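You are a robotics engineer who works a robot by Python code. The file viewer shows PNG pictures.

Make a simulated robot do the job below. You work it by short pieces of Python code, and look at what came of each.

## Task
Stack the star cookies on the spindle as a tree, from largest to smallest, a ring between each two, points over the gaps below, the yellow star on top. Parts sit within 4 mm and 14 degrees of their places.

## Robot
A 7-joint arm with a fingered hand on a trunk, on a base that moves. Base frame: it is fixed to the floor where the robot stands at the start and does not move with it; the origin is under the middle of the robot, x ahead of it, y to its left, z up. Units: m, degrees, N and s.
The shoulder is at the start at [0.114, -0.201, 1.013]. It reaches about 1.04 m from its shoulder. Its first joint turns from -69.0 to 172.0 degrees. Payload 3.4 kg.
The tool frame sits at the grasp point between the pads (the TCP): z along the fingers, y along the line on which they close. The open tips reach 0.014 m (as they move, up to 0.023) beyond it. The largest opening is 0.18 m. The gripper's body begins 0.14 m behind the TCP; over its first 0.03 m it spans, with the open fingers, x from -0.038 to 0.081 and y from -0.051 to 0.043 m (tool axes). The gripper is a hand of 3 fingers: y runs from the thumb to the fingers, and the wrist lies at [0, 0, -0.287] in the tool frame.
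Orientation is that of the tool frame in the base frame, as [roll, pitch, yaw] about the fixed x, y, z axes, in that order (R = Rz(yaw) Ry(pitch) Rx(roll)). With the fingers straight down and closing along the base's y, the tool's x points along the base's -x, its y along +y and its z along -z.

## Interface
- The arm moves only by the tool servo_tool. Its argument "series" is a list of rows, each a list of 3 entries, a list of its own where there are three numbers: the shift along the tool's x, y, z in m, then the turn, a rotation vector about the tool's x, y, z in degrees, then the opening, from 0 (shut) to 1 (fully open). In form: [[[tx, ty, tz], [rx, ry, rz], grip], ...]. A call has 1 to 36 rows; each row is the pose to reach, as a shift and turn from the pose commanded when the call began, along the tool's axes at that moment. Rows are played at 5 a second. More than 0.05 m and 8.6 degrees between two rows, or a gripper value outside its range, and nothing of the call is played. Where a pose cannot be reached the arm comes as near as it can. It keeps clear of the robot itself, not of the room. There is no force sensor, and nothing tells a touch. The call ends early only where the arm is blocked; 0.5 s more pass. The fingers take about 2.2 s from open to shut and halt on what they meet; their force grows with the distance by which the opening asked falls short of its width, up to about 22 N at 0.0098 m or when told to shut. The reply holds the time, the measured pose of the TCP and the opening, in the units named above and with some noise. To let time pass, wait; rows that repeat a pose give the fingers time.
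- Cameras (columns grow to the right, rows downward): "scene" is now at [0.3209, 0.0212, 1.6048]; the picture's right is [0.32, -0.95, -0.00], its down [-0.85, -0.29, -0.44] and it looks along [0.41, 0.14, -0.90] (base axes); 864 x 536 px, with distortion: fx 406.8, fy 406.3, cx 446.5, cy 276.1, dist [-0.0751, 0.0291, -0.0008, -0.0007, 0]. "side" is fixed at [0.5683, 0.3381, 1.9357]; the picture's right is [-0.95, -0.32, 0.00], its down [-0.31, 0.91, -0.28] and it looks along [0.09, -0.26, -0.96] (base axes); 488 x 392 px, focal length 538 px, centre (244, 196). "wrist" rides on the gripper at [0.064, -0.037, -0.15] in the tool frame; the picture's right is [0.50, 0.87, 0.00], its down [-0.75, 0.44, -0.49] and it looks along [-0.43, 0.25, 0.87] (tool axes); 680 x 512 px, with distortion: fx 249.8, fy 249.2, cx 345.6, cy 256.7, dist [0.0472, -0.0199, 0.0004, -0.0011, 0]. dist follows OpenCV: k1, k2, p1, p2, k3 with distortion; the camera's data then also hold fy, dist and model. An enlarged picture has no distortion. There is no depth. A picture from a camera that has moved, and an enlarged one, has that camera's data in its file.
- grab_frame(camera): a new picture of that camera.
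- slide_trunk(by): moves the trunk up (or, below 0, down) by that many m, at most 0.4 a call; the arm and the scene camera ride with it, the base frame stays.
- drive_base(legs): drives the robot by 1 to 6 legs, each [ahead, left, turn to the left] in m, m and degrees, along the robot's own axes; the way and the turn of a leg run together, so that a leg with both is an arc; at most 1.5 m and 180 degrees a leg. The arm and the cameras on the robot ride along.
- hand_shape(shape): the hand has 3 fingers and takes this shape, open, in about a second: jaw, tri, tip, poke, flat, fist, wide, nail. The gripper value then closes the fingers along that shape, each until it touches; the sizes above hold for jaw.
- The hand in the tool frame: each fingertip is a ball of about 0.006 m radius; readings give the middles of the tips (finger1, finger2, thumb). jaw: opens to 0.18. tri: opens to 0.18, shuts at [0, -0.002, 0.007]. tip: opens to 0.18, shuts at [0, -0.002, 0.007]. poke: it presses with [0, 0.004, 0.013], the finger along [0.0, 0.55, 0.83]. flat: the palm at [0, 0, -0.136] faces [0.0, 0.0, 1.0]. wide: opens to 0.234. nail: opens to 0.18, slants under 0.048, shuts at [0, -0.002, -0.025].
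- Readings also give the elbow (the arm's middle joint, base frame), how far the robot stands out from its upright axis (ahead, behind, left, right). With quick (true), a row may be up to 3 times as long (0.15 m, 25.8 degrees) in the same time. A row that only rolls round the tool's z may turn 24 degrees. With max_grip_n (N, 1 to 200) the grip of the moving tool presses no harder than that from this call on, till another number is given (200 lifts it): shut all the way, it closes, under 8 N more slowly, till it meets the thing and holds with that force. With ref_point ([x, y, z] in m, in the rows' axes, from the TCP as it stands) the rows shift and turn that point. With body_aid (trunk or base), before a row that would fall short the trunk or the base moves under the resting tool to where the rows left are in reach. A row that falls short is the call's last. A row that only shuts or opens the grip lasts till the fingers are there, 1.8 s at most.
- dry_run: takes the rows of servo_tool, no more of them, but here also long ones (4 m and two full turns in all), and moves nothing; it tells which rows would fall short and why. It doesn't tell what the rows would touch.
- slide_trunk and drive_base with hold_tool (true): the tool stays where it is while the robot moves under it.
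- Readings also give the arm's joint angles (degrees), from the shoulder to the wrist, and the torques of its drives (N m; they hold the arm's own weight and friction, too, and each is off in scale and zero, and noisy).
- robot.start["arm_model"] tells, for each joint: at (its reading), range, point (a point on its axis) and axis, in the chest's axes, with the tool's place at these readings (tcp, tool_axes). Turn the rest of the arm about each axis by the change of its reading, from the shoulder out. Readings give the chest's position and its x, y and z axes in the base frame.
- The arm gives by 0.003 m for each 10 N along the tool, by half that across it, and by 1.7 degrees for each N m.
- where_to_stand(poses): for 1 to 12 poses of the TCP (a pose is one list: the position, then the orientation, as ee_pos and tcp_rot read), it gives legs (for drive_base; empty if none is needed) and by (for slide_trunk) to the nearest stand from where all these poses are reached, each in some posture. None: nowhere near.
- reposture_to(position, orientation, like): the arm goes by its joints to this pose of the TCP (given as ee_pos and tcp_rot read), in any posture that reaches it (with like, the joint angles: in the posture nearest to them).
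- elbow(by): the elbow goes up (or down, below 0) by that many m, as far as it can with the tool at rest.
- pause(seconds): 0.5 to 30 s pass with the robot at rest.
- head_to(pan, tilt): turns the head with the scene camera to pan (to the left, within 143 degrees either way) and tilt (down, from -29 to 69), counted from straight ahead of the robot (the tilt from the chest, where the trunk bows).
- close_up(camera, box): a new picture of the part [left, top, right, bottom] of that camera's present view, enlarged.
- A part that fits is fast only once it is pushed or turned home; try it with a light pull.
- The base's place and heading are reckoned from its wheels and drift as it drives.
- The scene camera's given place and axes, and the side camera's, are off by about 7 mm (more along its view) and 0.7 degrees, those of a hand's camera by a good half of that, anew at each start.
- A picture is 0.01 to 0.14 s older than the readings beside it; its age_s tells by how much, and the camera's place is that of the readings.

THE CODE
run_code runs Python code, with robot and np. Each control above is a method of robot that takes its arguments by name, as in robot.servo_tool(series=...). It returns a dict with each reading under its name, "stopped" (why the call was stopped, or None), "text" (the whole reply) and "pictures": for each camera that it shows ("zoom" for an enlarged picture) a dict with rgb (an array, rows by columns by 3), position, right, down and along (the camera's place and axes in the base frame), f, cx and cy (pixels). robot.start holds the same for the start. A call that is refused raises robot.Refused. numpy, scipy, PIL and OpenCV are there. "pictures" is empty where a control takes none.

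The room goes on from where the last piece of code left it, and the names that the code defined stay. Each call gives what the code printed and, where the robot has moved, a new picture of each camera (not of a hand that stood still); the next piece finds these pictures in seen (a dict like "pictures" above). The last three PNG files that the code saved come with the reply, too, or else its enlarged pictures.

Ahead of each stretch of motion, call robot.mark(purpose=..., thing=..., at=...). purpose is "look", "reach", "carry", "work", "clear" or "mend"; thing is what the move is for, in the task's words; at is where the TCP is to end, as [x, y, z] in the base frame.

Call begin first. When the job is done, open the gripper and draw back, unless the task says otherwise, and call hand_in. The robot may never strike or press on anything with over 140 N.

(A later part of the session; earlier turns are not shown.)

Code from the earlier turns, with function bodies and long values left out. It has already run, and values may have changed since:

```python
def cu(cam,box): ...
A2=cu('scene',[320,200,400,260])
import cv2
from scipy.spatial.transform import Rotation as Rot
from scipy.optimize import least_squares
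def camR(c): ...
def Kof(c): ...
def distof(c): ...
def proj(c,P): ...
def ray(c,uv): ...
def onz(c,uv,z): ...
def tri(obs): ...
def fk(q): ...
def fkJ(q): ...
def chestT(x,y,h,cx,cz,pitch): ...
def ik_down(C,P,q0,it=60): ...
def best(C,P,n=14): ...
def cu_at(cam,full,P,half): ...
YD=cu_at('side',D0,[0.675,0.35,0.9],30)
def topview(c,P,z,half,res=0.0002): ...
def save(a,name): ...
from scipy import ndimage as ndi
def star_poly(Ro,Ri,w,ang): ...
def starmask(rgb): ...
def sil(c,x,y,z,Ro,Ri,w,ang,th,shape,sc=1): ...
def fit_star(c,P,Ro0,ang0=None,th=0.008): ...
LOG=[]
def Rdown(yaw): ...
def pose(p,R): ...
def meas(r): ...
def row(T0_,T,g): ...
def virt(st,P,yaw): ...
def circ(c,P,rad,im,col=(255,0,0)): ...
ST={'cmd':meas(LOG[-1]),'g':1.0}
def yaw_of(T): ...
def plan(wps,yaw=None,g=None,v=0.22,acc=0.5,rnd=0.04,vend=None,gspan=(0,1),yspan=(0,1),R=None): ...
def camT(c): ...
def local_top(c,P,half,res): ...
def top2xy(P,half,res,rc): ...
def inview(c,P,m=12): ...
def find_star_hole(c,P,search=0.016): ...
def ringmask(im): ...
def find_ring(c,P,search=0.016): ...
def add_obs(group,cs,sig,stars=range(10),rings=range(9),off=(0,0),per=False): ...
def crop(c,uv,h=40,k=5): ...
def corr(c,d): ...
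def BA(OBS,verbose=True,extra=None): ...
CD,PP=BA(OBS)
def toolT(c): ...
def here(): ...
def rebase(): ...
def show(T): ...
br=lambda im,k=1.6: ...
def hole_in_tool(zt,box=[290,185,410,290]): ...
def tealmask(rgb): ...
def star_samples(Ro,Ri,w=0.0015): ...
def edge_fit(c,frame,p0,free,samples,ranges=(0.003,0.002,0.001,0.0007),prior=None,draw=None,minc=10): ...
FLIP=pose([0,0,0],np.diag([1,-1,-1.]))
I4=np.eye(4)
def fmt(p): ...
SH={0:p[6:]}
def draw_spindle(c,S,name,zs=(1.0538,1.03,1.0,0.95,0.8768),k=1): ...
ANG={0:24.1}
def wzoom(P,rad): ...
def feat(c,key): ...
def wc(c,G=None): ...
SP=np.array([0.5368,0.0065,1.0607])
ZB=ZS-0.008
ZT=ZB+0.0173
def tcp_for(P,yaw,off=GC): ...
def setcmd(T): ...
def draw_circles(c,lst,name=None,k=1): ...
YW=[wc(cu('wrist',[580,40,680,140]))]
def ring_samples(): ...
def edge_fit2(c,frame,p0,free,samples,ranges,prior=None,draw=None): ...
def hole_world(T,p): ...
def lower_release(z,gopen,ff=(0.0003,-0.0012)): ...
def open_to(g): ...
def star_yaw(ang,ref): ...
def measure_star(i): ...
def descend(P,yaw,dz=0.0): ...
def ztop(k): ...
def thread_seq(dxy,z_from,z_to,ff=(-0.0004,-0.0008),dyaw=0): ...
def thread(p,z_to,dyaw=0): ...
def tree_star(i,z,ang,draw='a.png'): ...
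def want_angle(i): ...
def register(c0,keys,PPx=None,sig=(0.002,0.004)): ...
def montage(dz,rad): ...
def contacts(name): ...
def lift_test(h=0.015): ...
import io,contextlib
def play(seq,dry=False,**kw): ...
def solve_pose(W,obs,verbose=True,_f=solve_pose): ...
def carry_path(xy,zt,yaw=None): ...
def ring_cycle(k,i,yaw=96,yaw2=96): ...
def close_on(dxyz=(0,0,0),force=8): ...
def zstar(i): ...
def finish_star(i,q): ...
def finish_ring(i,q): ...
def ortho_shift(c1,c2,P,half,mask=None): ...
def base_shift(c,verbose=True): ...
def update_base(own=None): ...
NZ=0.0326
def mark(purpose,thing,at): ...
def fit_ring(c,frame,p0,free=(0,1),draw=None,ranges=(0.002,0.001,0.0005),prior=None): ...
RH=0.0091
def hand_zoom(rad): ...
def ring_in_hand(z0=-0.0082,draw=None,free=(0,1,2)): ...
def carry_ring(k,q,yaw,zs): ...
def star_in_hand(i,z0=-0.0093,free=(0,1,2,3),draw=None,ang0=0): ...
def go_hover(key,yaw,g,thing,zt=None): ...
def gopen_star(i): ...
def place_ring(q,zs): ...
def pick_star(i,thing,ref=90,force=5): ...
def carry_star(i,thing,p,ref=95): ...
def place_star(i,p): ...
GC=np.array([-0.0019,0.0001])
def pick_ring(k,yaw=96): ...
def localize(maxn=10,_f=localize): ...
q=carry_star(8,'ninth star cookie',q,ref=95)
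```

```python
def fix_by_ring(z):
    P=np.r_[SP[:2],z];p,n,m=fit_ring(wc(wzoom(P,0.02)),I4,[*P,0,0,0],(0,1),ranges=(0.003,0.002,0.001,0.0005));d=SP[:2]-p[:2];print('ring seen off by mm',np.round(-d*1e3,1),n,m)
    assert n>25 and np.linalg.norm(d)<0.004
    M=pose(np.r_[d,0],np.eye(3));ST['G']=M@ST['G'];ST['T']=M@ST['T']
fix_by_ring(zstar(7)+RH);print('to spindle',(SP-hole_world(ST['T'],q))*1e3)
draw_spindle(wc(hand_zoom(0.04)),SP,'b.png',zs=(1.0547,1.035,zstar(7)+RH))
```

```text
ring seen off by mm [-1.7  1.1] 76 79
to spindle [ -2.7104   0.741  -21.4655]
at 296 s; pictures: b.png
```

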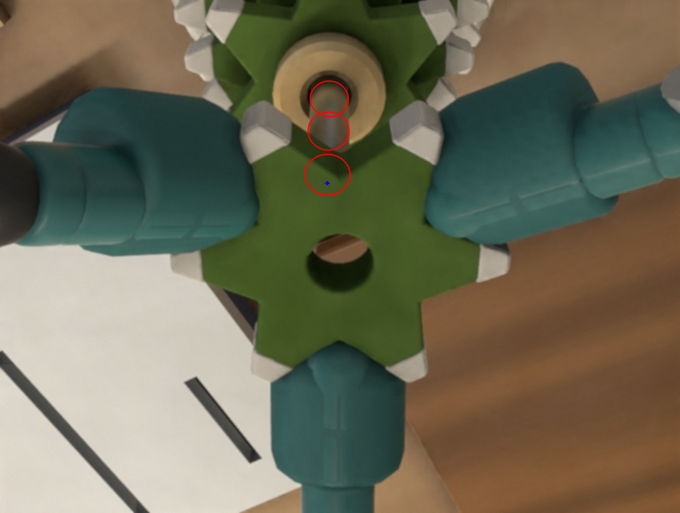

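```python
finish_star(8,q);update_base(own=8)
# yellow star, rough place
cA=corr(A2,CD['S0']);cD=corr(YD,CD['D0'])
print('yellow top',tri([(cA,(333,180)),(cD,(181,172))]))
q=pick_ring(2,63)
Yc=onz(cD,[(199,180)],0.866)[0];YW.append(wc(wzoom(Yc+[0,0,0.02],0.035)));print(Yc)
q=carry_ring(2,q,70,zstar(8))
draw_spindle(wc(hand_zoom(0.035)),SP,'b.png',zs=(1.0547,1.04,zstar(8)));save(YW[-1]['rgb'],'c.png')
```

```text
t=298.2 n=8 pos=[0.536, 0.006, 1.0068] gap=0.0313 q=[80, 51, -78, 133, -92, 98, -70] tq=[16.08, 0.37, 7.29, 1.17, -0.32] elbow_z=1.2527 chest_z=1.2927  
   loc n=0 [0.5356 0.0065 1.0389] yaw 84.6 tilt [-0.31  0.03]
over the seat mm 3.4
t=299.7 n=3 pos=[0.5361, 0.0058, 1.0045] gap=0.0438 q=[80, 51, -78, 133, -92, 97, -70] tq=[17.0, 0.93, 8.37, 0.82, -0.01] elbow_z=1.2486 chest_z=1.2927  
   loc n=0 [0.5352 0.0067 1.0362] yaw 84.6 tilt [-0.43  0.04]
on tree: star 8 [ 535.      4.18 1026.2   264.58] expected z 1026.4 109 152
turned from the one below 30.4
base: n 9 shift mm [-0.23 -2.08] turn 1.31
yellow top (array([0.6934, 0.3552, 0.913 ]), [np.float64(0.0002876068459857984), np.float64(0.00028760684598595656)])
t=303.0 n=14 pos=[0.6889, 0.2898, 0.882] gap=0.0338 q=[78, 12, -86, 68, -103, 86, -72] tq=[27.19, -1.14, 9.3, 0.76, -0.08] elbow_z=1.2024 chest_z=1.2873  
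   loc n=2 [0.6904 0.2911 0.9143] yaw 62.9 tilt [-0.06 -0.28]
ring on board [686.25 289.2  875.52] 116 116 map [686.9 288.7]
t=304.2 n=5 pos=[0.6835, 0.2899, 0.8528] gap=0.0338 q=[76, 11, -87, 67, -104, 84, -72] tq=[25.93, -2.19, 8.63, 0.67, -0.17] elbow_z=1.1875 chest_z=1.2874  
   loc n=1 [0.6856 0.2913 0.8848] yaw 62.9 tilt [-0.1  -0.12]
ring in hand [ -2.53  -1.79 -10.03   0.     0.     0.  ] 118 118
rest [ 1.4 -1.4] -1.6
t=305.6 n=3 pos=[0.6855, 0.2893, 0.8522] gap=0.0223 q=[75, 11, -87, 67, -104, 84, -72] tq=[26.25, -0.64, 8.08, 0.34, 0.17] elbow_z=1.1871 chest_z=1.2855  
   tips [[0.013, 0.0081, -0.0253], [-0.0136, 0.0074, -0.0261], [0.0003, -0.0157, -0.0267]]
ring in hand [-1.04 -0.06 -8.26  0.    0.28  0.05] 85 85
t=307.3 n=6 pos=[0.6859, 0.2882, 0.8629] gap=0.0218 q=[76, 12, -87, 68, -103, 85, -72] tq=[28.1, -2.17, 9.22, 0.87, 0.1] elbow_z=1.1943 chest_z=1.2876  
   tips [[0.013, 0.0081, -0.0253], [-0.0131, 0.0088, -0.0247], [0.0002, -0.0172, -0.0257]]
ring in hand [-0.97  0.15 -8.48  0.   -1.17  0.02] 86 86
[0.6942 0.3563 0.866 ]
   loc n=1 [0.6873 0.2897 0.8956] yaw 63.0 tilt [-0.1  -0.13]
t=311.3 n=18 pos=[0.5355, 0.0037, 1.0591] gap=0.0218 q=[86, 50, -75, 132, -84, 101, -54] tq=[16.98, 0.25, 7.92, 0.95, 0.11] elbow_z=1.2792 chest_z=1.2911  
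   tips [[0.0152, 0.008, -0.0258], [-0.0137, 0.0069, -0.0251], [-0.0001, -0.0161, -0.0261]]
   loc n=1 [0.5353 0.0052 1.0916] yaw 69.8 tilt [-0.07  0.05]
ring in hand [-1.17  0.19 -9.07  0.    2.1   0.11] 74 79
to spindle mm [  2.    0.2 -21.8]
at 311 s; pictures: scene, wrist, side, a.png, b.png, c.png
```

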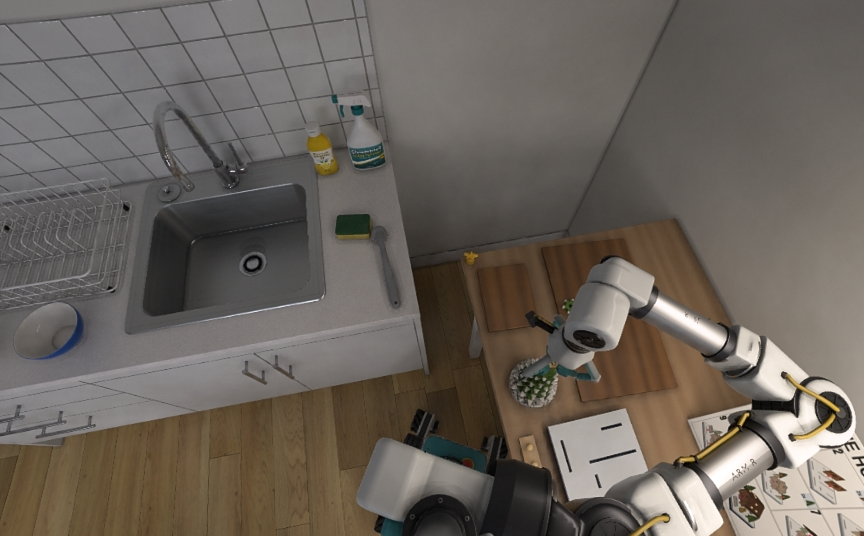

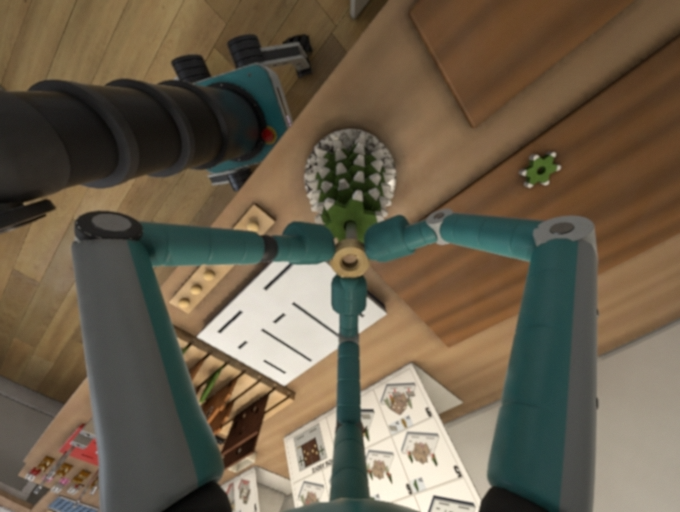

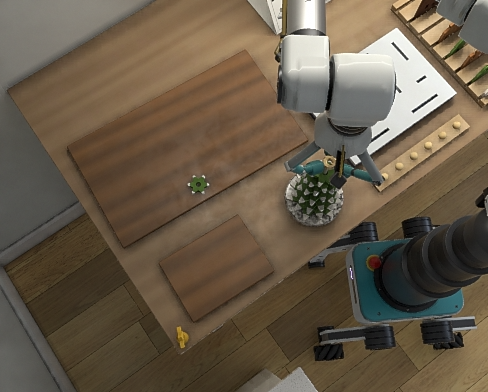

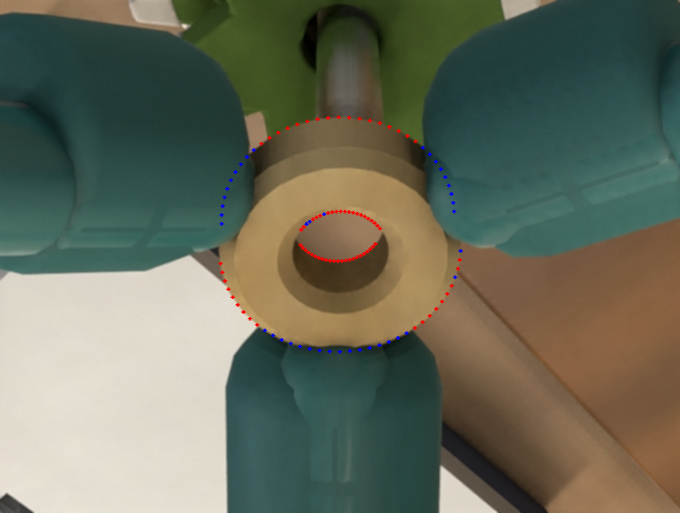

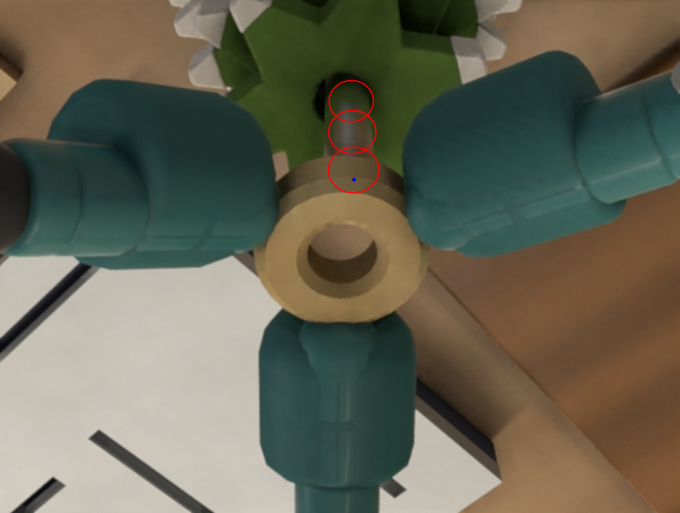

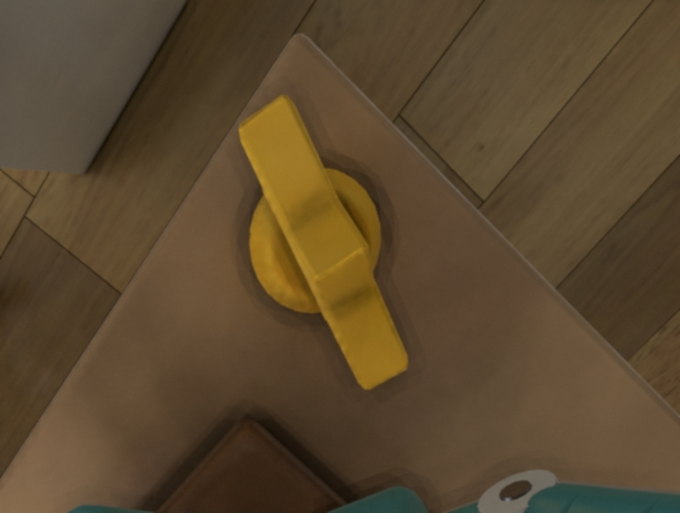

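```python
finish_ring(8,q); update_base(own=8);print(SP,ANG)
```

```text
t=313.2 n=7 pos=[0.537, 0.0029, 1.0134] gap=0.0217 q=[81, 52, -78, 133, -91, 98, -55] tq=[16.49, 0.77, 7.98, 0.8, 0.0] elbow_z=1.2555 chest_z=1.2911  
   loc n=1 [0.5373 0.0046 1.0454] yaw 69.7 tilt [-0.13  0.05]
tips over the star mm 1.8
t=315.1 n=1 pos=[0.537, 0.0034, 1.0131] gap=0.0342 q=[81, 51, -78, 133, -91, 98, -55] tq=[16.32, -0.08, 7.51, 0.63, -0.09] elbow_z=1.2558 chest_z=1.2912  
   loc n=1 [0.5374 0.005  1.0451] yaw 69.7 tilt [-0.14  0.07]
ring on tree [ 536.55    4.39 1035.81] expected 1035.8 66 75
on tree: star 8 [ 533.92   10.18 1034.47  263.72] expected z 1026.3 44 88
star below turned -0.9
base: n 12 shift mm [-0.26 -2.11] turn 1.33
[0.5365 0.0044 1.0607] {0: np.float64(25.433113212265972), 1: np.float64(57.425301314844894), 2: np.float64(87.35942958343657), 3: np.float64(116.57921554056905), 4: np.float64(145.3746429873216), 5: np.float64(174.78509410600432), 6: np.float64(204.58167144124192), 7: np.float64(234.2637918046573), 8: np.float64(263.7247568849893)}
at 315 s; pictures: scene, wrist, side, b.png
```

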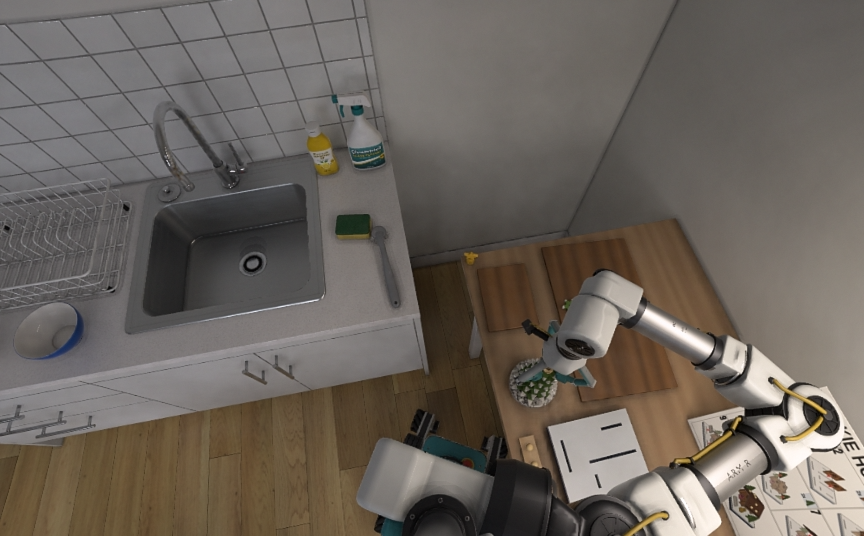

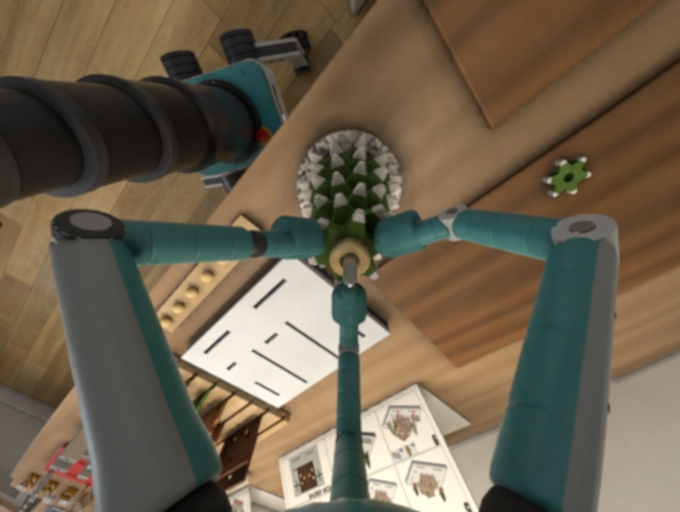

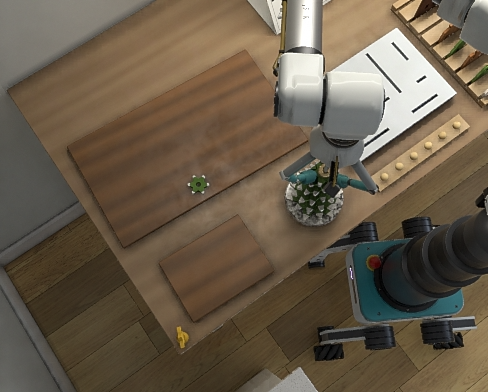

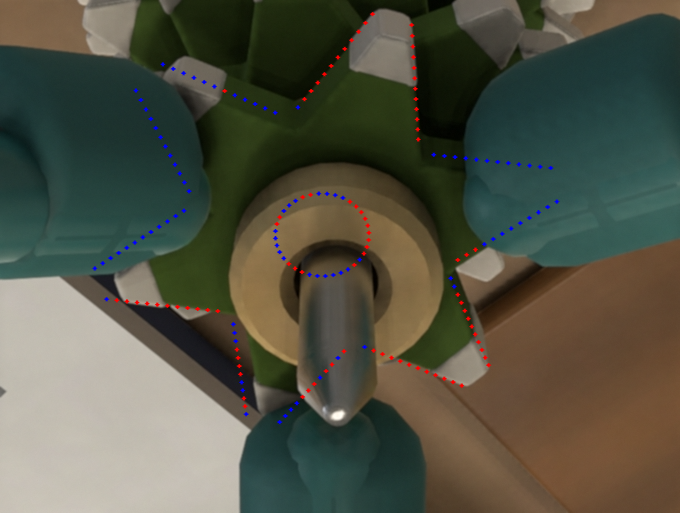

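```python
ANG[8]=264.4
q=pick_star(9,'smallest star cookie',ref=75);print(q)
```

```text
t=318.1 n=13 pos=[0.7694, 0.0575, 0.8822] gap=0.0405 q=[74, 44, -82, 88, -102, 86, -100] tq=[23.21, 0.82, 9.93, 0.77, -0.09] elbow_z=1.2065 chest_z=1.2872  
   loc n=1 [0.7694 0.0579 0.9142] yaw 78.2 tilt [ 0.05 -0.07]
   tips [[0.0228, 0.0125, -0.0253], [-0.0227, 0.0136, -0.0252], [0.0001, -0.0277, -0.0249]]
star 9 [770.55  57.45 874.42  18.42   0.     0.    22.87  12.24] 140 171
shape diff mm [-0.39 -0.07]
t=319.3 n=5 pos=[0.7706, 0.0595, 0.8523] gap=0.0405 q=[72, 43, -83, 86, -104, 83, -101] tq=[22.24, 0.94, 9.3, 0.57, -0.32] elbow_z=1.1951 chest_z=1.2872  
   loc n=1 [0.7712 0.0598 0.8848] yaw 78.3 tilt [ 0.14 -0.  ]
star in hand [ -2.3    0.41 -10.6    0.03   0.     0.  ] 127 165
rest [-0.4 -0.3] -1.7
t=320.7 n=3 pos=[0.7709, 0.0603, 0.851] gap=0.0292 q=[72, 43, -83, 86, -104, 83, -101] tq=[21.64, 2.6, 8.14, 0.33, 0.11] elbow_z=1.19 chest_z=1.2872  
   tips [[0.0168, 0.0089, -0.0252], [-0.0167, 0.0094, -0.0258], [0.0, -0.0209, -0.0262]]
star in hand [-1.27  1.42 -6.93  0.27  0.86 -1.87] 87 108
t=322.4 n=6 pos=[0.7713, 0.059, 0.8644] gap=0.0281 q=[73, 44, -83, 87, -103, 84, -100] tq=[24.18, 1.78, 10.13, 0.95, 0.08] elbow_z=1.1992 chest_z=1.2874  
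   tips [[0.0161, 0.009, -0.0247], [-0.0169, 0.0098, -0.0251], [0.0, -0.0209, -0.0262]]
star in hand [-1.15  1.36 -6.4  -0.15  1.2  -2.05] 88 108
   loc n=0 [0.7709 0.0604 0.8965] yaw 78.3 tilt [0.05 0.11]
[-0.0012  0.0014 -0.0064 -0.1519  1.2041 -2.0491  0.0231  0.0123]
at 322 s; pictures: scene, wrist, side, a.png, b.png
```

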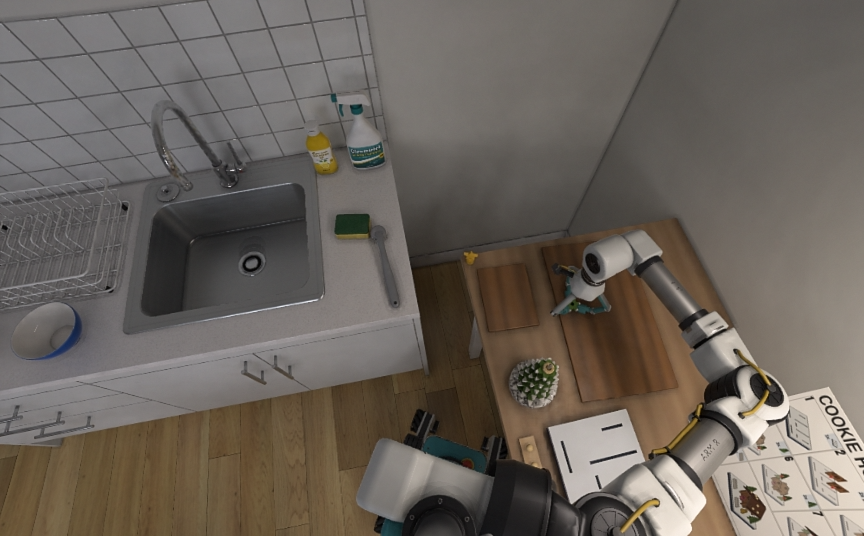

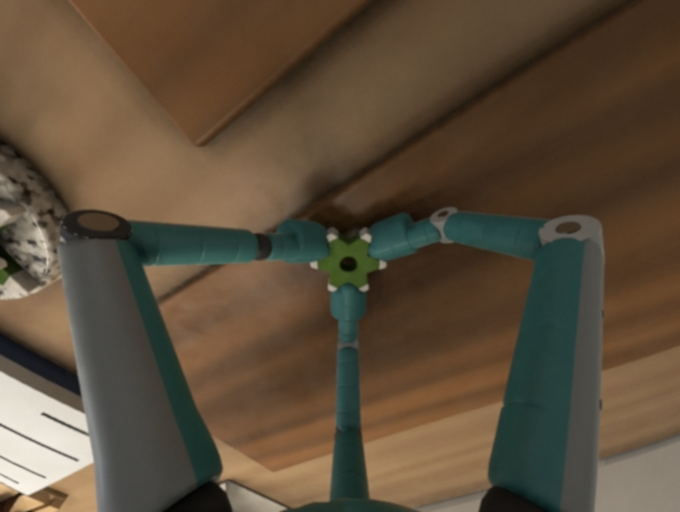

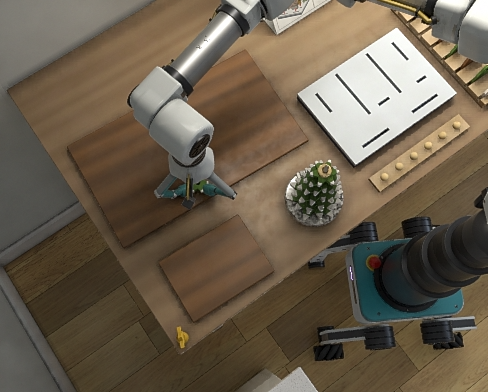

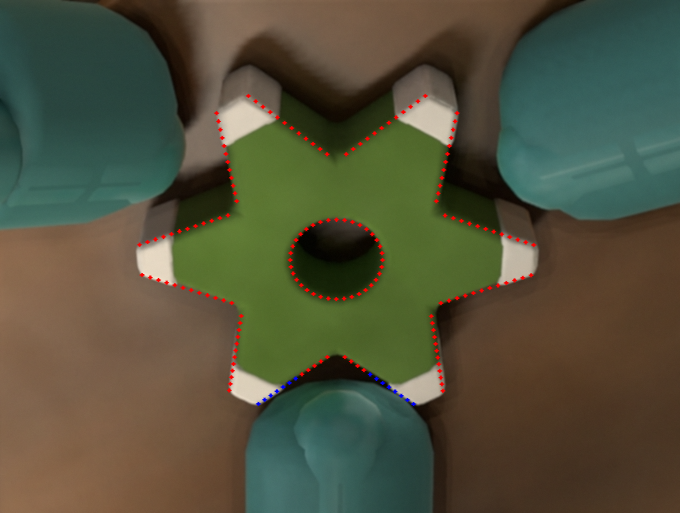

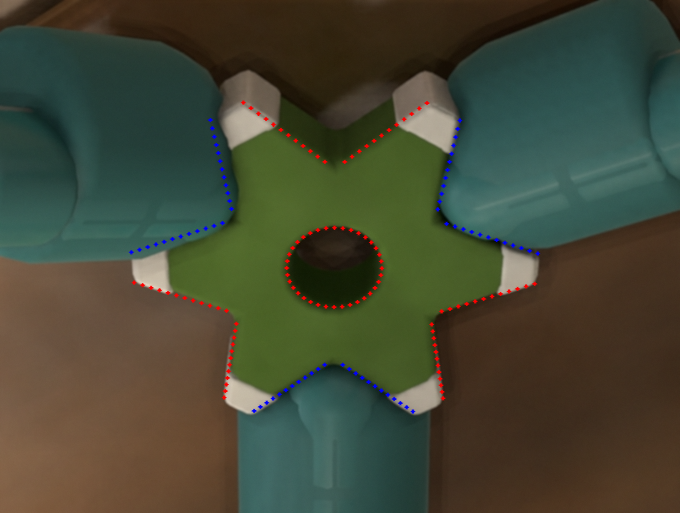

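```python
q=carry_star(9,'smallest star cookie',q,ref=65)
try:
    fix_by_ring(zstar(8)+RH)
except AssertionError as e: print('ring fix failed')
T=ST['T'];print('to spindle',np.round((SP-hole_world(T,q))*1e3,1),q)
draw_spindle(wc(hand_zoom(0.045)),SP,'b.png',zs=(1.0538,1.045,1.036))
```

```text
place yaw 55.06846692718523
t=326.1 n=16 pos=[0.5373, 0.0035, 1.0595] gap=0.0274 q=[86, 51, -74, 132, -85, 101, -40] tq=[16.98, -0.72, 7.95, 0.93, 0.03] elbow_z=1.2768 chest_z=1.2937  
   tips [[0.0167, 0.009, -0.0254], [-0.0168, 0.009, -0.0242], [0.0, -0.0209, -0.0262]]
   loc n=0 [0.5379 0.0046 1.0917] yaw 55.3 tilt [-0.12 -0.07]
star in hand [-0.35  1.51 -5.98 -0.15  2.33 -4.08] 90 108
to spindle mm [  0.1  -0.7 -25. ] angle 55.2 want 54.9
ring seen off by mm [-1.9  0.3] 52 59
to spindle [ -1.8  -0.5 -25. ] [-0.0004  0.0015 -0.006  -0.148   2.3258 -4.081   0.0231  0.0123]
at 326 s; pictures: scene, wrist, side, a.png, b.png
```

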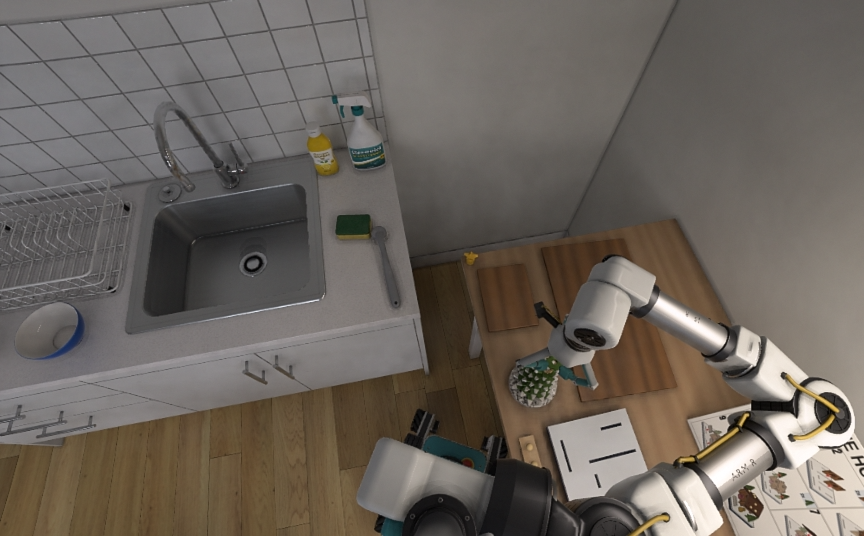

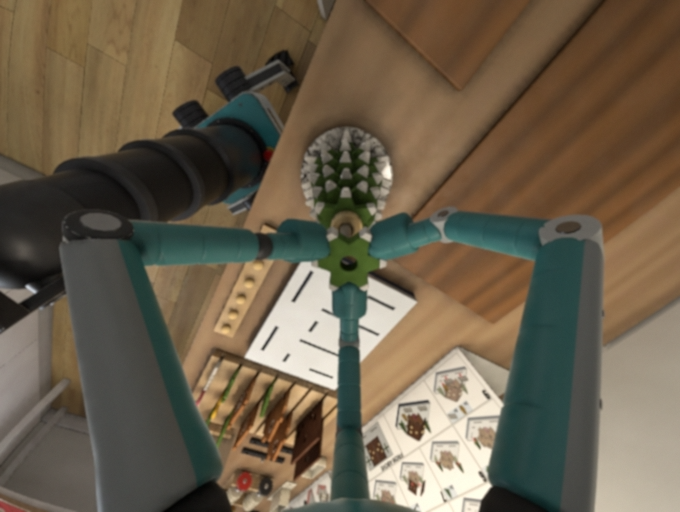

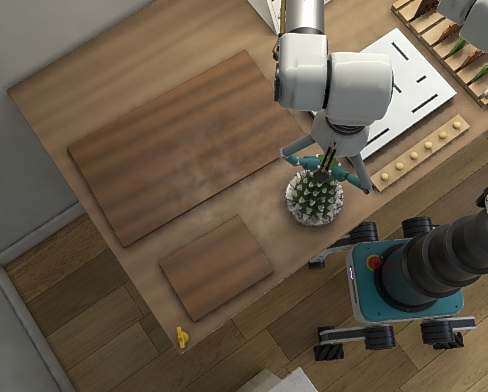

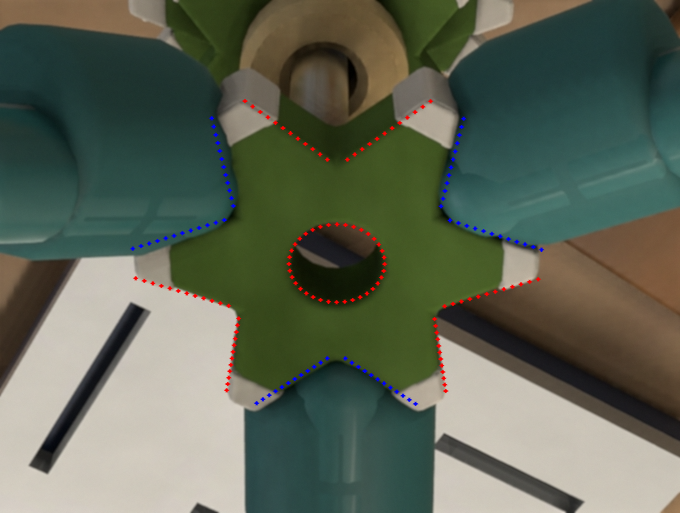

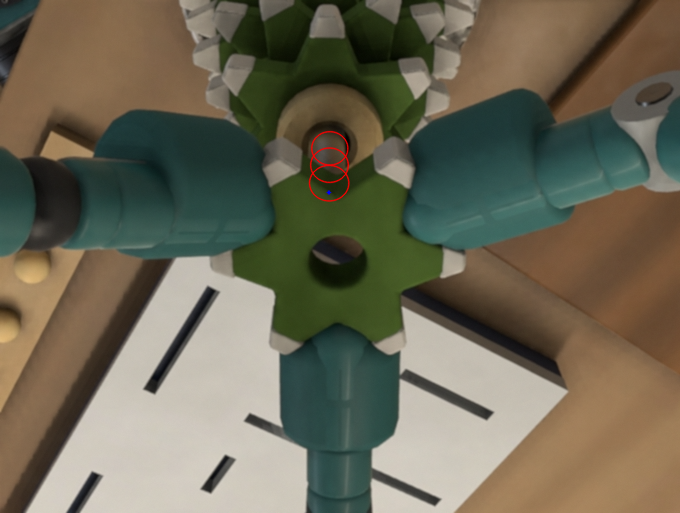

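```python
def place_star9(p):
    i=9;zh=-0.0078;seat=zstar(i)-zh;zt=seat+0.0012
    p=p.copy();k=(p[2]-zh)*np.tan(np.radians(29));p[:2]-=k*np.array([0.866,0.5])*0.7
    M=pose(np.r_[0.0004,0,0],np.eye(3));ST['T']=M@ST['T']
    T=thread(p,zt,0);r=LOG[-1];assert r['finger_gap']>2*SH[i][1]-0.006
    dz=T[2,3]-seat;print('over the seat mm',round(dz*1e3,1));Tc=ST['cmd'].copy();g=min(0.0472,r['finger_gap']+0.013)/0.18
    if dz>0.0025: Tc[2,3]-=dz-0.0005;play([(Tc,0.0),(Tc,0.0),(Tc,g)])
    else: open_to(g)
    T=localize();q=tree_star(i,zstar(i),want_angle(i),draw='a.png');ANG[i]=q[3]
    print('turned from the one below',round((ANG[i]-ANG[i-1])%60,1));return q
qq=place_star9(q);update_base(own=9)
```

```text
t=327.8 n=7 pos=[0.5373, 0.0041, 1.0208] gap=0.0282 q=[82, 51, -77, 133, -90, 98, -40] tq=[16.18, 1.18, 7.24, 0.79, 0.42] elbow_z=1.26 chest_z=1.2938  
   loc n=0 [0.5371 0.0048 1.053 ] yaw 55.0 tilt [0.14 0.06]
over the seat mm 1.1
t=328.9 n=1 pos=[0.5375, 0.0031, 1.0212] gap=0.0414 q=[82, 51, -77, 133, -90, 98, -40] tq=[17.3, -0.04, 8.11, 0.85, -0.01] elbow_z=1.2584 chest_z=1.2937  
   loc n=0 [0.5374 0.0041 1.0531] yaw 54.9 tilt [-0.01  0.07]
on tree: star 9 [ 535.12    3.66 1044.73  294.82] expected z 1044.1 99 160
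turned from the one below 30.4
base: n 12 shift mm [-0.24 -2.12] turn 1.34
at 329 s; pictures: scene, wrist, side, a.png
```

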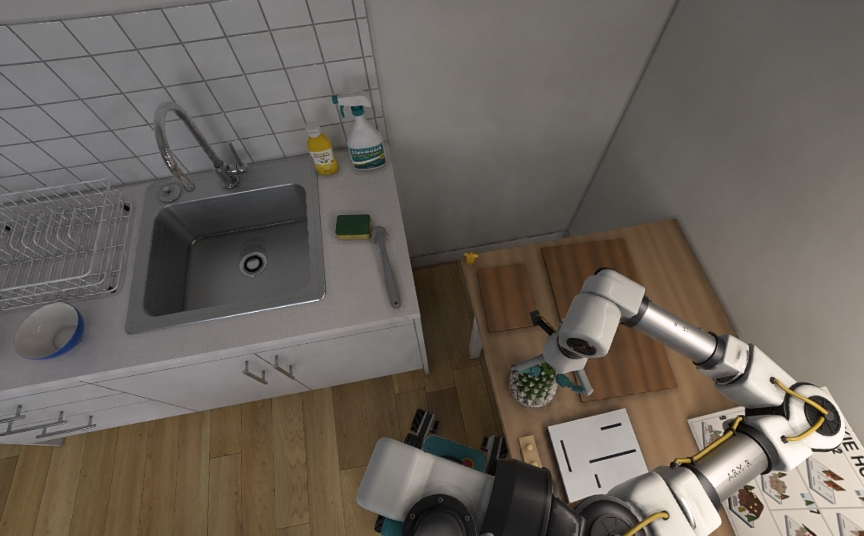

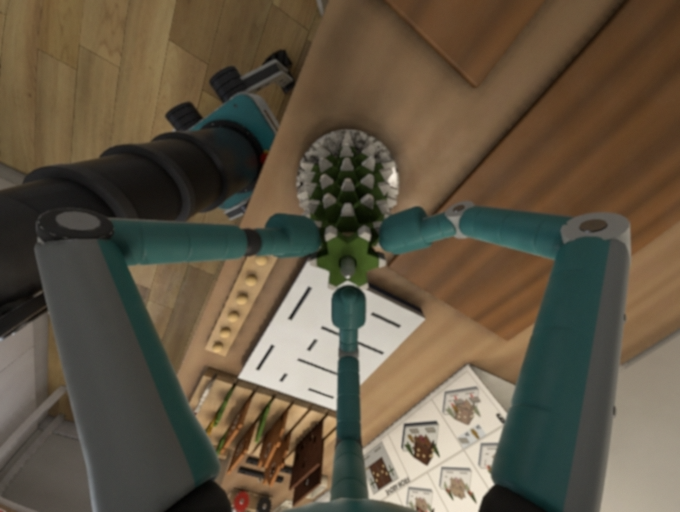

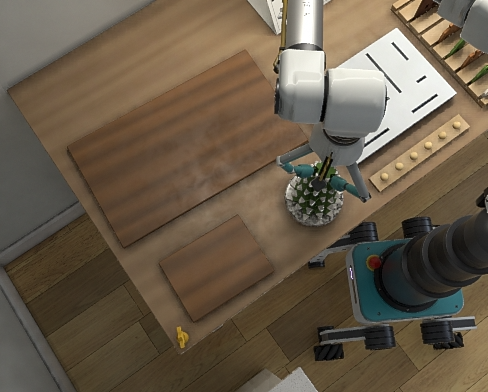

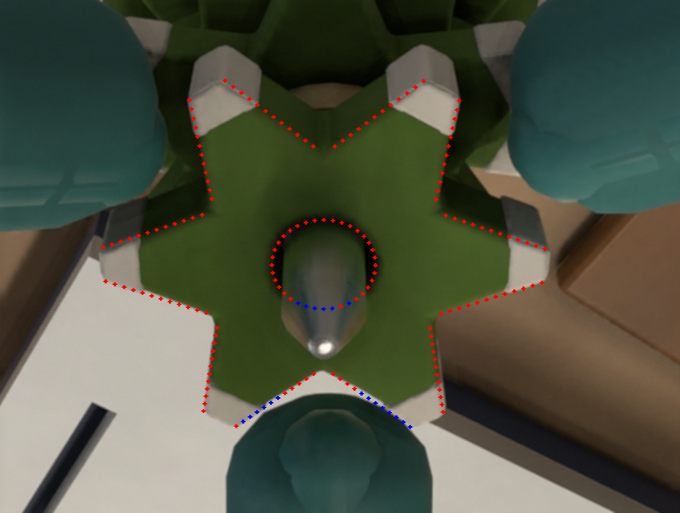

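```python
from PIL import Image
print(len(YW),[ (c['rgb'].shape,np.round(c['position'],3),round(c['f'])) for c in YW])
YS=cu('side',[152,312,214,362]);YC=cu('scene',[440,238,504,278])
def tile(ims,h=420):
    return np.hstack([cv2.resize(np.ascontiguousarray(i),(int(i.shape[1]*h/i.shape[0]),h),interpolation=cv2.INTER_CUBIC) for i in ims])
save(tile([YS['rgb'],YC['rgb']],500),'a.png')
PY=np.array([0.6937,0.3557,0.88])
def crop(c,P,half):
    uv=proj(c,P)[0];d=(P-c['position'])@c['along'];h=half*c['f']/d
    M=np.array([[200/h,0,200-uv[0]*200/h],[0,200/h,200-uv[1]*200/h]]);return cv2.warpAffine(np.ascontiguousarray(c['rgb']),M,(400,400),flags=cv2.INTER_CUBIC)
ims=[crop(c,PY,0.045) for c in YW]
while len(ims)%3: ims.append(np.zeros_like(ims[0]))
save(np.vstack([np.hstack(ims[i:i+3]) for i in range(0,len(ims),3)]),'b.png')
```

```text
2 [((513, 680, 3), array([0.556, 0.24 , 1.062]), 1193), ((513, 680, 3), array([0.681, 0.364, 1.013]), 749)]
at 329 s; pictures: a.png, b.png
```

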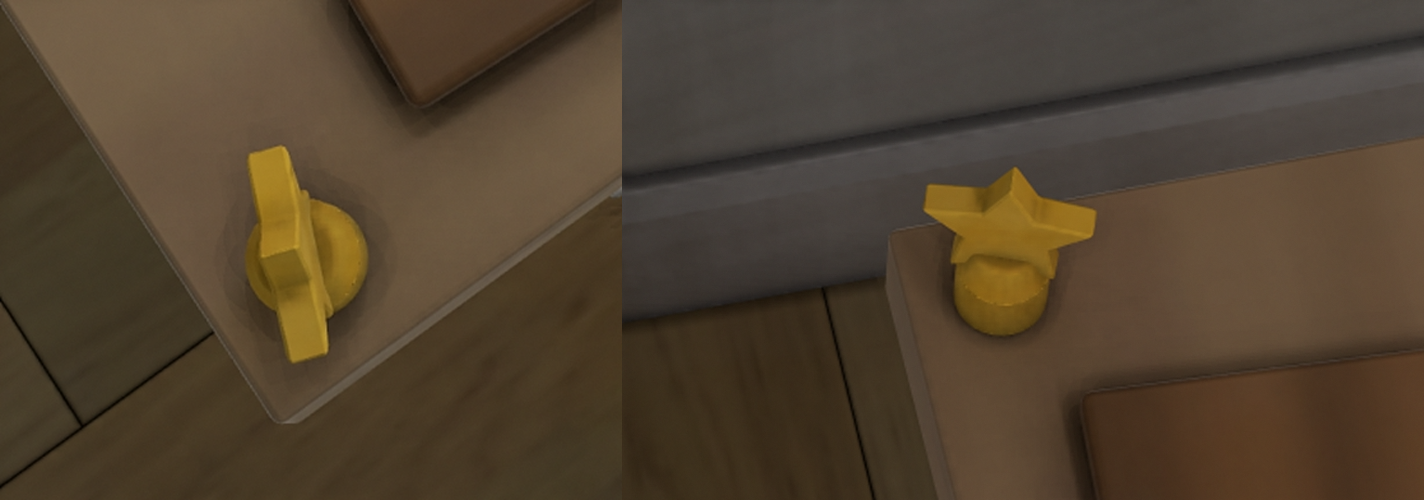

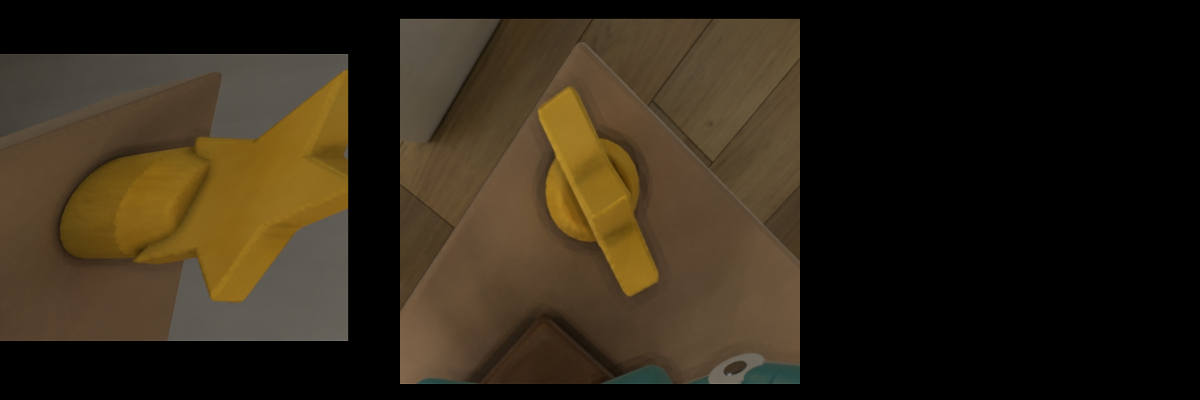

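```python
def look_at(c,P,half,n=500):
    a=P-c['position'];d=np.linalg.norm(a);a=a/d;r=np.cross(a,[0,0,1.0]);r/=np.linalg.norm(r);dn=np.cross(a,r);f=n/2/(half/d)
    g=(np.arange(n)-(n-1)/2)/f;X=c['position']+d*(a+g[None,:,None]*r+g[:,None,None]*dn)
    uv=proj(c,X.reshape(-1,3)).astype(np.float32).reshape(n,n,2)
    im=cv2.remap(np.ascontiguousarray(c['rgb']),uv[...,0],uv[...,1],cv2.INTER_CUBIC)
    return dict(rgb=im,position=c['position'],right=r,down=dn,along=a,f=f,cx=(n-1)/2,cy=(n-1)/2)
print(CD.keys())
PY=np.array([0.6937,0.3557,0.884])
VW=[look_at(YW[0],PY,0.038),look_at(YW[1],PY,0.038),look_at(corr(YC,CD['s3']),PY,0.038),look_at(corr(YS,CD['D0']),PY,0.038)]
save(np.vstack([np.hstack([br(VW[0]['rgb'],1.5),br(VW[1]['rgb'],1.5)]),np.hstack([br(VW[2]['rgb'],1.5),br(VW[3]['rgb'],1.5)])]),'a.png')
for c in VW: print(np.round(c['position'],3),np.round(c['along'],2))
```

```text
dict_keys(['D0', 'S0', 's3', 'w'])
[0.556 0.24  1.062] [ 0.54  0.46 -0.7 ]
[0.681 0.364 1.013] [ 0.1  -0.07 -0.99]
[0.237 0.025 1.904] [ 0.39  0.28 -0.88]
[0.569 0.342 1.938] [ 0.12  0.01 -0.99]
at 329 s; pictures: a.png
```

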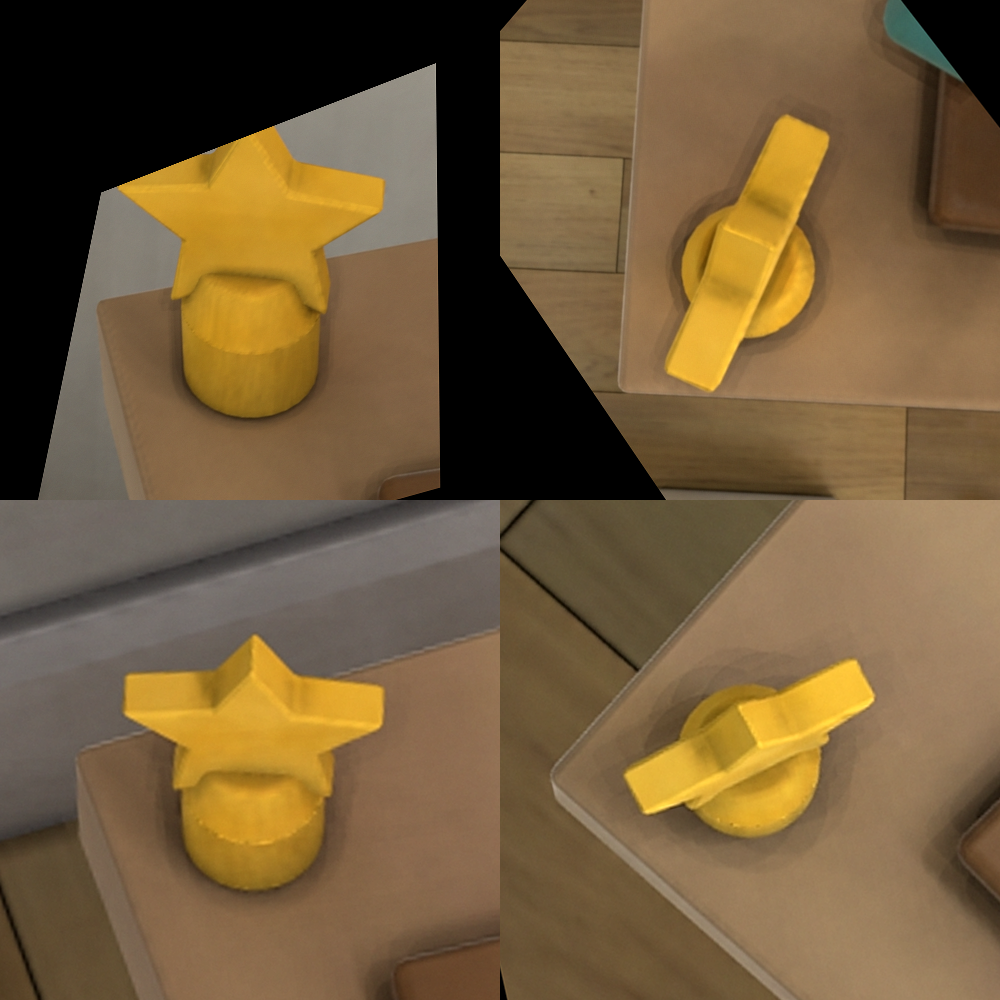

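```python
from scipy.optimize import minimize
ZTAB=0.8564
def ymask(im):
    h=cv2.cvtColor(np.ascontiguousarray(im),cv2.COLOR_RGB2HSV).astype(float)
    return (h[...,0]>15)&(h[...,0]<32)&(h[...,1]>165)&(h[...,2]>55)
def topper_parts(s):
    r,h1,r2,h2,R,Ri,zc,t=s;th=np.linspace(0,2*np.pi,40,endpoint=False);C=lambda r_,z:np.c_[r_*np.cos(th),r_*np.sin(th),np.full(40,z)]
    parts=[np.r_[C(r,0),C(r,h1),C(r2,h2)]]
    a=np.radians(90+36*np.arange(10));rr=np.where(np.arange(10)%2==0,R,Ri);V=np.c_[rr*np.cos(a),np.zeros(10),zc+rr*np.sin(a)];e=np.array([0,t/2,0])
    for k in range(0,10,2):
        Q=np.array([V[k-1],V[k],V[(k+1)%10],[0,0,zc]]);parts.append(np.r_[Q+e,Q-e])
    return parts,V
def topper_T(p): return pose(p[:3],Rot.from_euler('ZYX',[0,p[5],p[4]],degrees=True).as_matrix()@Rot.from_euler('z',p[3],degrees=True).as_matrix())
def topper_sil(c,T,s,off=(0,0)):
    H,W_=c['rgb'].shape[:2];m=np.zeros((H,W_),np.uint8)
    for Q in topper_parts(s)[0]:
        uv=proj(c,Q@T[:3,:3].T+T[:3,3])+off;h=cv2.convexHull(np.round(uv*16).astype(np.int32));cv2.fillConvexPoly(m,h,255,cv2.LINE_AA,4)
    return m
def topper_draw(c,T,s,off=(0,0),k=1.5):
    im=np.ascontiguousarray(br(c['rgb'],k)).copy();parts,V=topper_parts(s);e=np.array([0,s[7]/2,0])
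    for L in (parts[0][:40],parts[0][40:80],parts[0][80:],V+e,V-e):
        uv=proj(c,L@T[:3,:3].T+T[:3,3])+off;cv2.polylines(im,[np.round(uv*16).astype(np.int32)],True,(255,0,0),1,cv2.LINE_AA,4)
    return im
def outline(m,valid):
    cs,_=cv2.findContours(m.astype(np.uint8),cv2.RETR_EXTERNAL,cv2.CHAIN_APPROX_NONE);c=max(cs,key=cv2.contourArea)[:,0][::3]
    return c[valid[c[:,1],c[:,0]]].astype(float)
def sdist(c,T,s,pts,off=(0,0)):
    d=np.full(len(pts),1e9)
    for Q in topper_parts(s)[0]:
        uv=(proj(c,Q@T[:3,:3].T+T[:3,3])+off);h=uv[cv2.convexHull(uv.astype(np.float32),returnPoints=False)[:,0]]
        e=np.roll(h,-1,0)-h;L=np.linalg.norm(e,axis=1)+1e-9;n=np.c_[e[:,1],-e[:,0]]/L[:,None]
        if ((h.mean(0)-h)*n).sum()>0:n=-n
        w=pts[:,None]-h[None];ins=(w*n).sum(2).max(1);tt=np.clip((w*e).sum(2)/L**2,0,1);out=np.linalg.norm(w-tt[...,None]*e,axis=2).min(1)
        d=np.minimum(d,np.where(ins<0,ins,out))
    return d
OL=[]
for c in VW:
    m=ndi.binary_fill_holes(ndi.binary_opening(ymask(c['rgb']),iterations=1));valid=ndi.binary_erosion(c['rgb'].sum(2)>10,iterations=6);OL.append(outline(m,valid))
x0=np.r_[693.7,355.7,118, 11,14,7,24,22,10,36,8, np.zeros(6)]
def res(x):
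    T=topper_T([x[0]/1e3,x[1]/1e3,ZTAB,x[2],0,0]);s=x[3:11]/1e3;offs=[x[11:13],(0,0),x[13:15],x[15:17]]
    return np.concatenate([sdist(c,T,s,o,of) for c,o,of in zip(VW,OL,offs)]+[x[11:]*0.2,[(x[5]-7)*0.5,(x[6]-24)*0.5]])
f=least_squares(res,x0,loss='soft_l1',f_scale=2);x=f.x;print(np.round(x,1),np.std(f.fun))
TS=x[3:11]/1e3;TP=np.array([x[0]/1e3,x[1]/1e3,ZTAB,x[2],0,0]);offs=[x[11:13],(0,0),x[13:15],x[15:17]]
ims=[topper_draw(c,topper_T(TP),TS,o) for c,o in zip(VW,offs)]
for im,o in zip(ims,OL):
    for p_ in o: im[int(p_[1]),int(p_[0])]=(0,0,255)
save(np.vstack([np.hstack(ims[:2]),np.hstack(ims[2:])]),'a.png')
```

```text
[692.4 356.8 122.6  11.   16.1   7.   24.   20.5   9.7  34.2   7.6  11.4  -5.6  14.1  -9.9   6.3 -11.8] 1.1592697080116297
at 329 s; pictures: a.png
```

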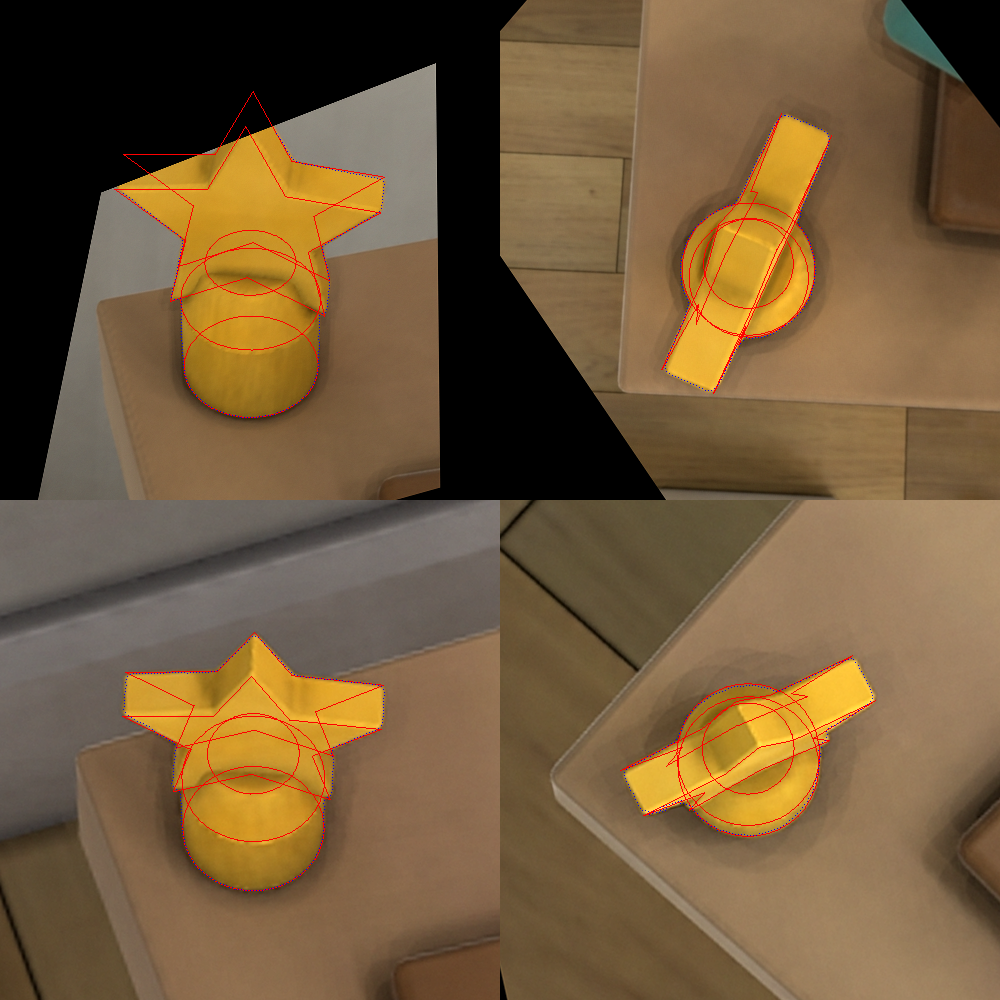

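```python
print([ (j['range']) for j in robot.start['arm_model']['joints']] if 'joints' in robot.start['arm_model'] else robot.start['arm_model'])
c=VW[1]
for uv in [(430,225),(122,390)]:
    for z in (0.8664,0.8564):
        P=onz(c,uv,z);P=np.ravel(P);d=P[:2]-TP[:2];print(uv,z,np.round(P,4),round(np.linalg.norm(d)*1e3,1),round(np.degrees(np.arctan2(d[1],d[0]))%360))
PP[('y',0)]=np.array([0.6930,0.3562,ZTAB])
YAWY=122.6;GY=0.044/0.18
cmd0=ST['cmd'].copy();setcmd(ST['T']);c0=ST['cmd'][:3,3].copy();xy=tcp_for(PP[('y',0)],YAWY);d=xy-c0[:2];L=np.linalg.norm(d);u=d/L
seq=plan([[c0[0],c0[1],1.108],[*(xy-u*0.02),1.06],[*xy,0.940],[*xy,0.8767]],yaw=YAWY,g=GY,rnd=[0.03,0.09,0.0],gspan=(0.15,0.8),yspan=(0.12,0.8),acc=0.35)
r=play(seq,dry=True);print(r['text'] if isinstance(r,dict) else r);ST['cmd']=cmd0
```

```text
{'at': [152.3, -23.63, -64.98, 68.99, -53.56, 106.16, -163.05], 'range': [[-66.0, 170.0], [-23.0, 147.0], [-147.0, 147.0], [2.0, 144.0], [-164.0, 164.0], [-115.0, 115.0], [-172.0, 172.0]], 'point': [[0.0159, -0.1262, -0.0004], [0.0159, -0.2011, -0.0004], [0.0647, -0.1548, 0.0935], [0.1611, -0.0202, 0.3084], [0.1397, 0.0866, 0.3538], [-0.0061, 0.2892, 0.3751], [0.0117, 0.2892, 0.323]], 'axis': [[0.0, -1.0, -0.0001], [0.8872, 0.0001, -0.4613], [0.4227, 0.4007, 0.8129], [-0.7258, -0.3875, 0.5684], [-0.3551, 0.9187, 0.1729], [-0.9051, -0.2915, -0.3096], [0.3236, 0.0002, -0.9462]], 'slides': [False, False, False, False, False, False, False], 'tcp': [0.0868, 0.2892, 0.1033], 'tool_axes': [[-0.9462, 0.0, -0.3236], [-0.0001, 1.0, 0.0001], [0.3236, 0.0002, -0.9462]]}
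(430, 225) 0.8664 [0.6822 0.3259 0.8664] 32.6 252
(430, 225) 0.8564 [0.6823 0.3233 0.8564] 35.0 253
(122, 390) 0.8664 [0.687  0.3857 0.8664] 29.4 101
(122, 390) 0.8564 [0.6875 0.3871 0.8564] 30.7 99
every row is in reach
fingertips at the last pose, as now bent (base frame): [[0.69, 0.384, 0.87], [0.715, 0.345, 0.87], [0.669, 0.342, 0.87]]
at 329 s; pictures: scene, wrist, side
```

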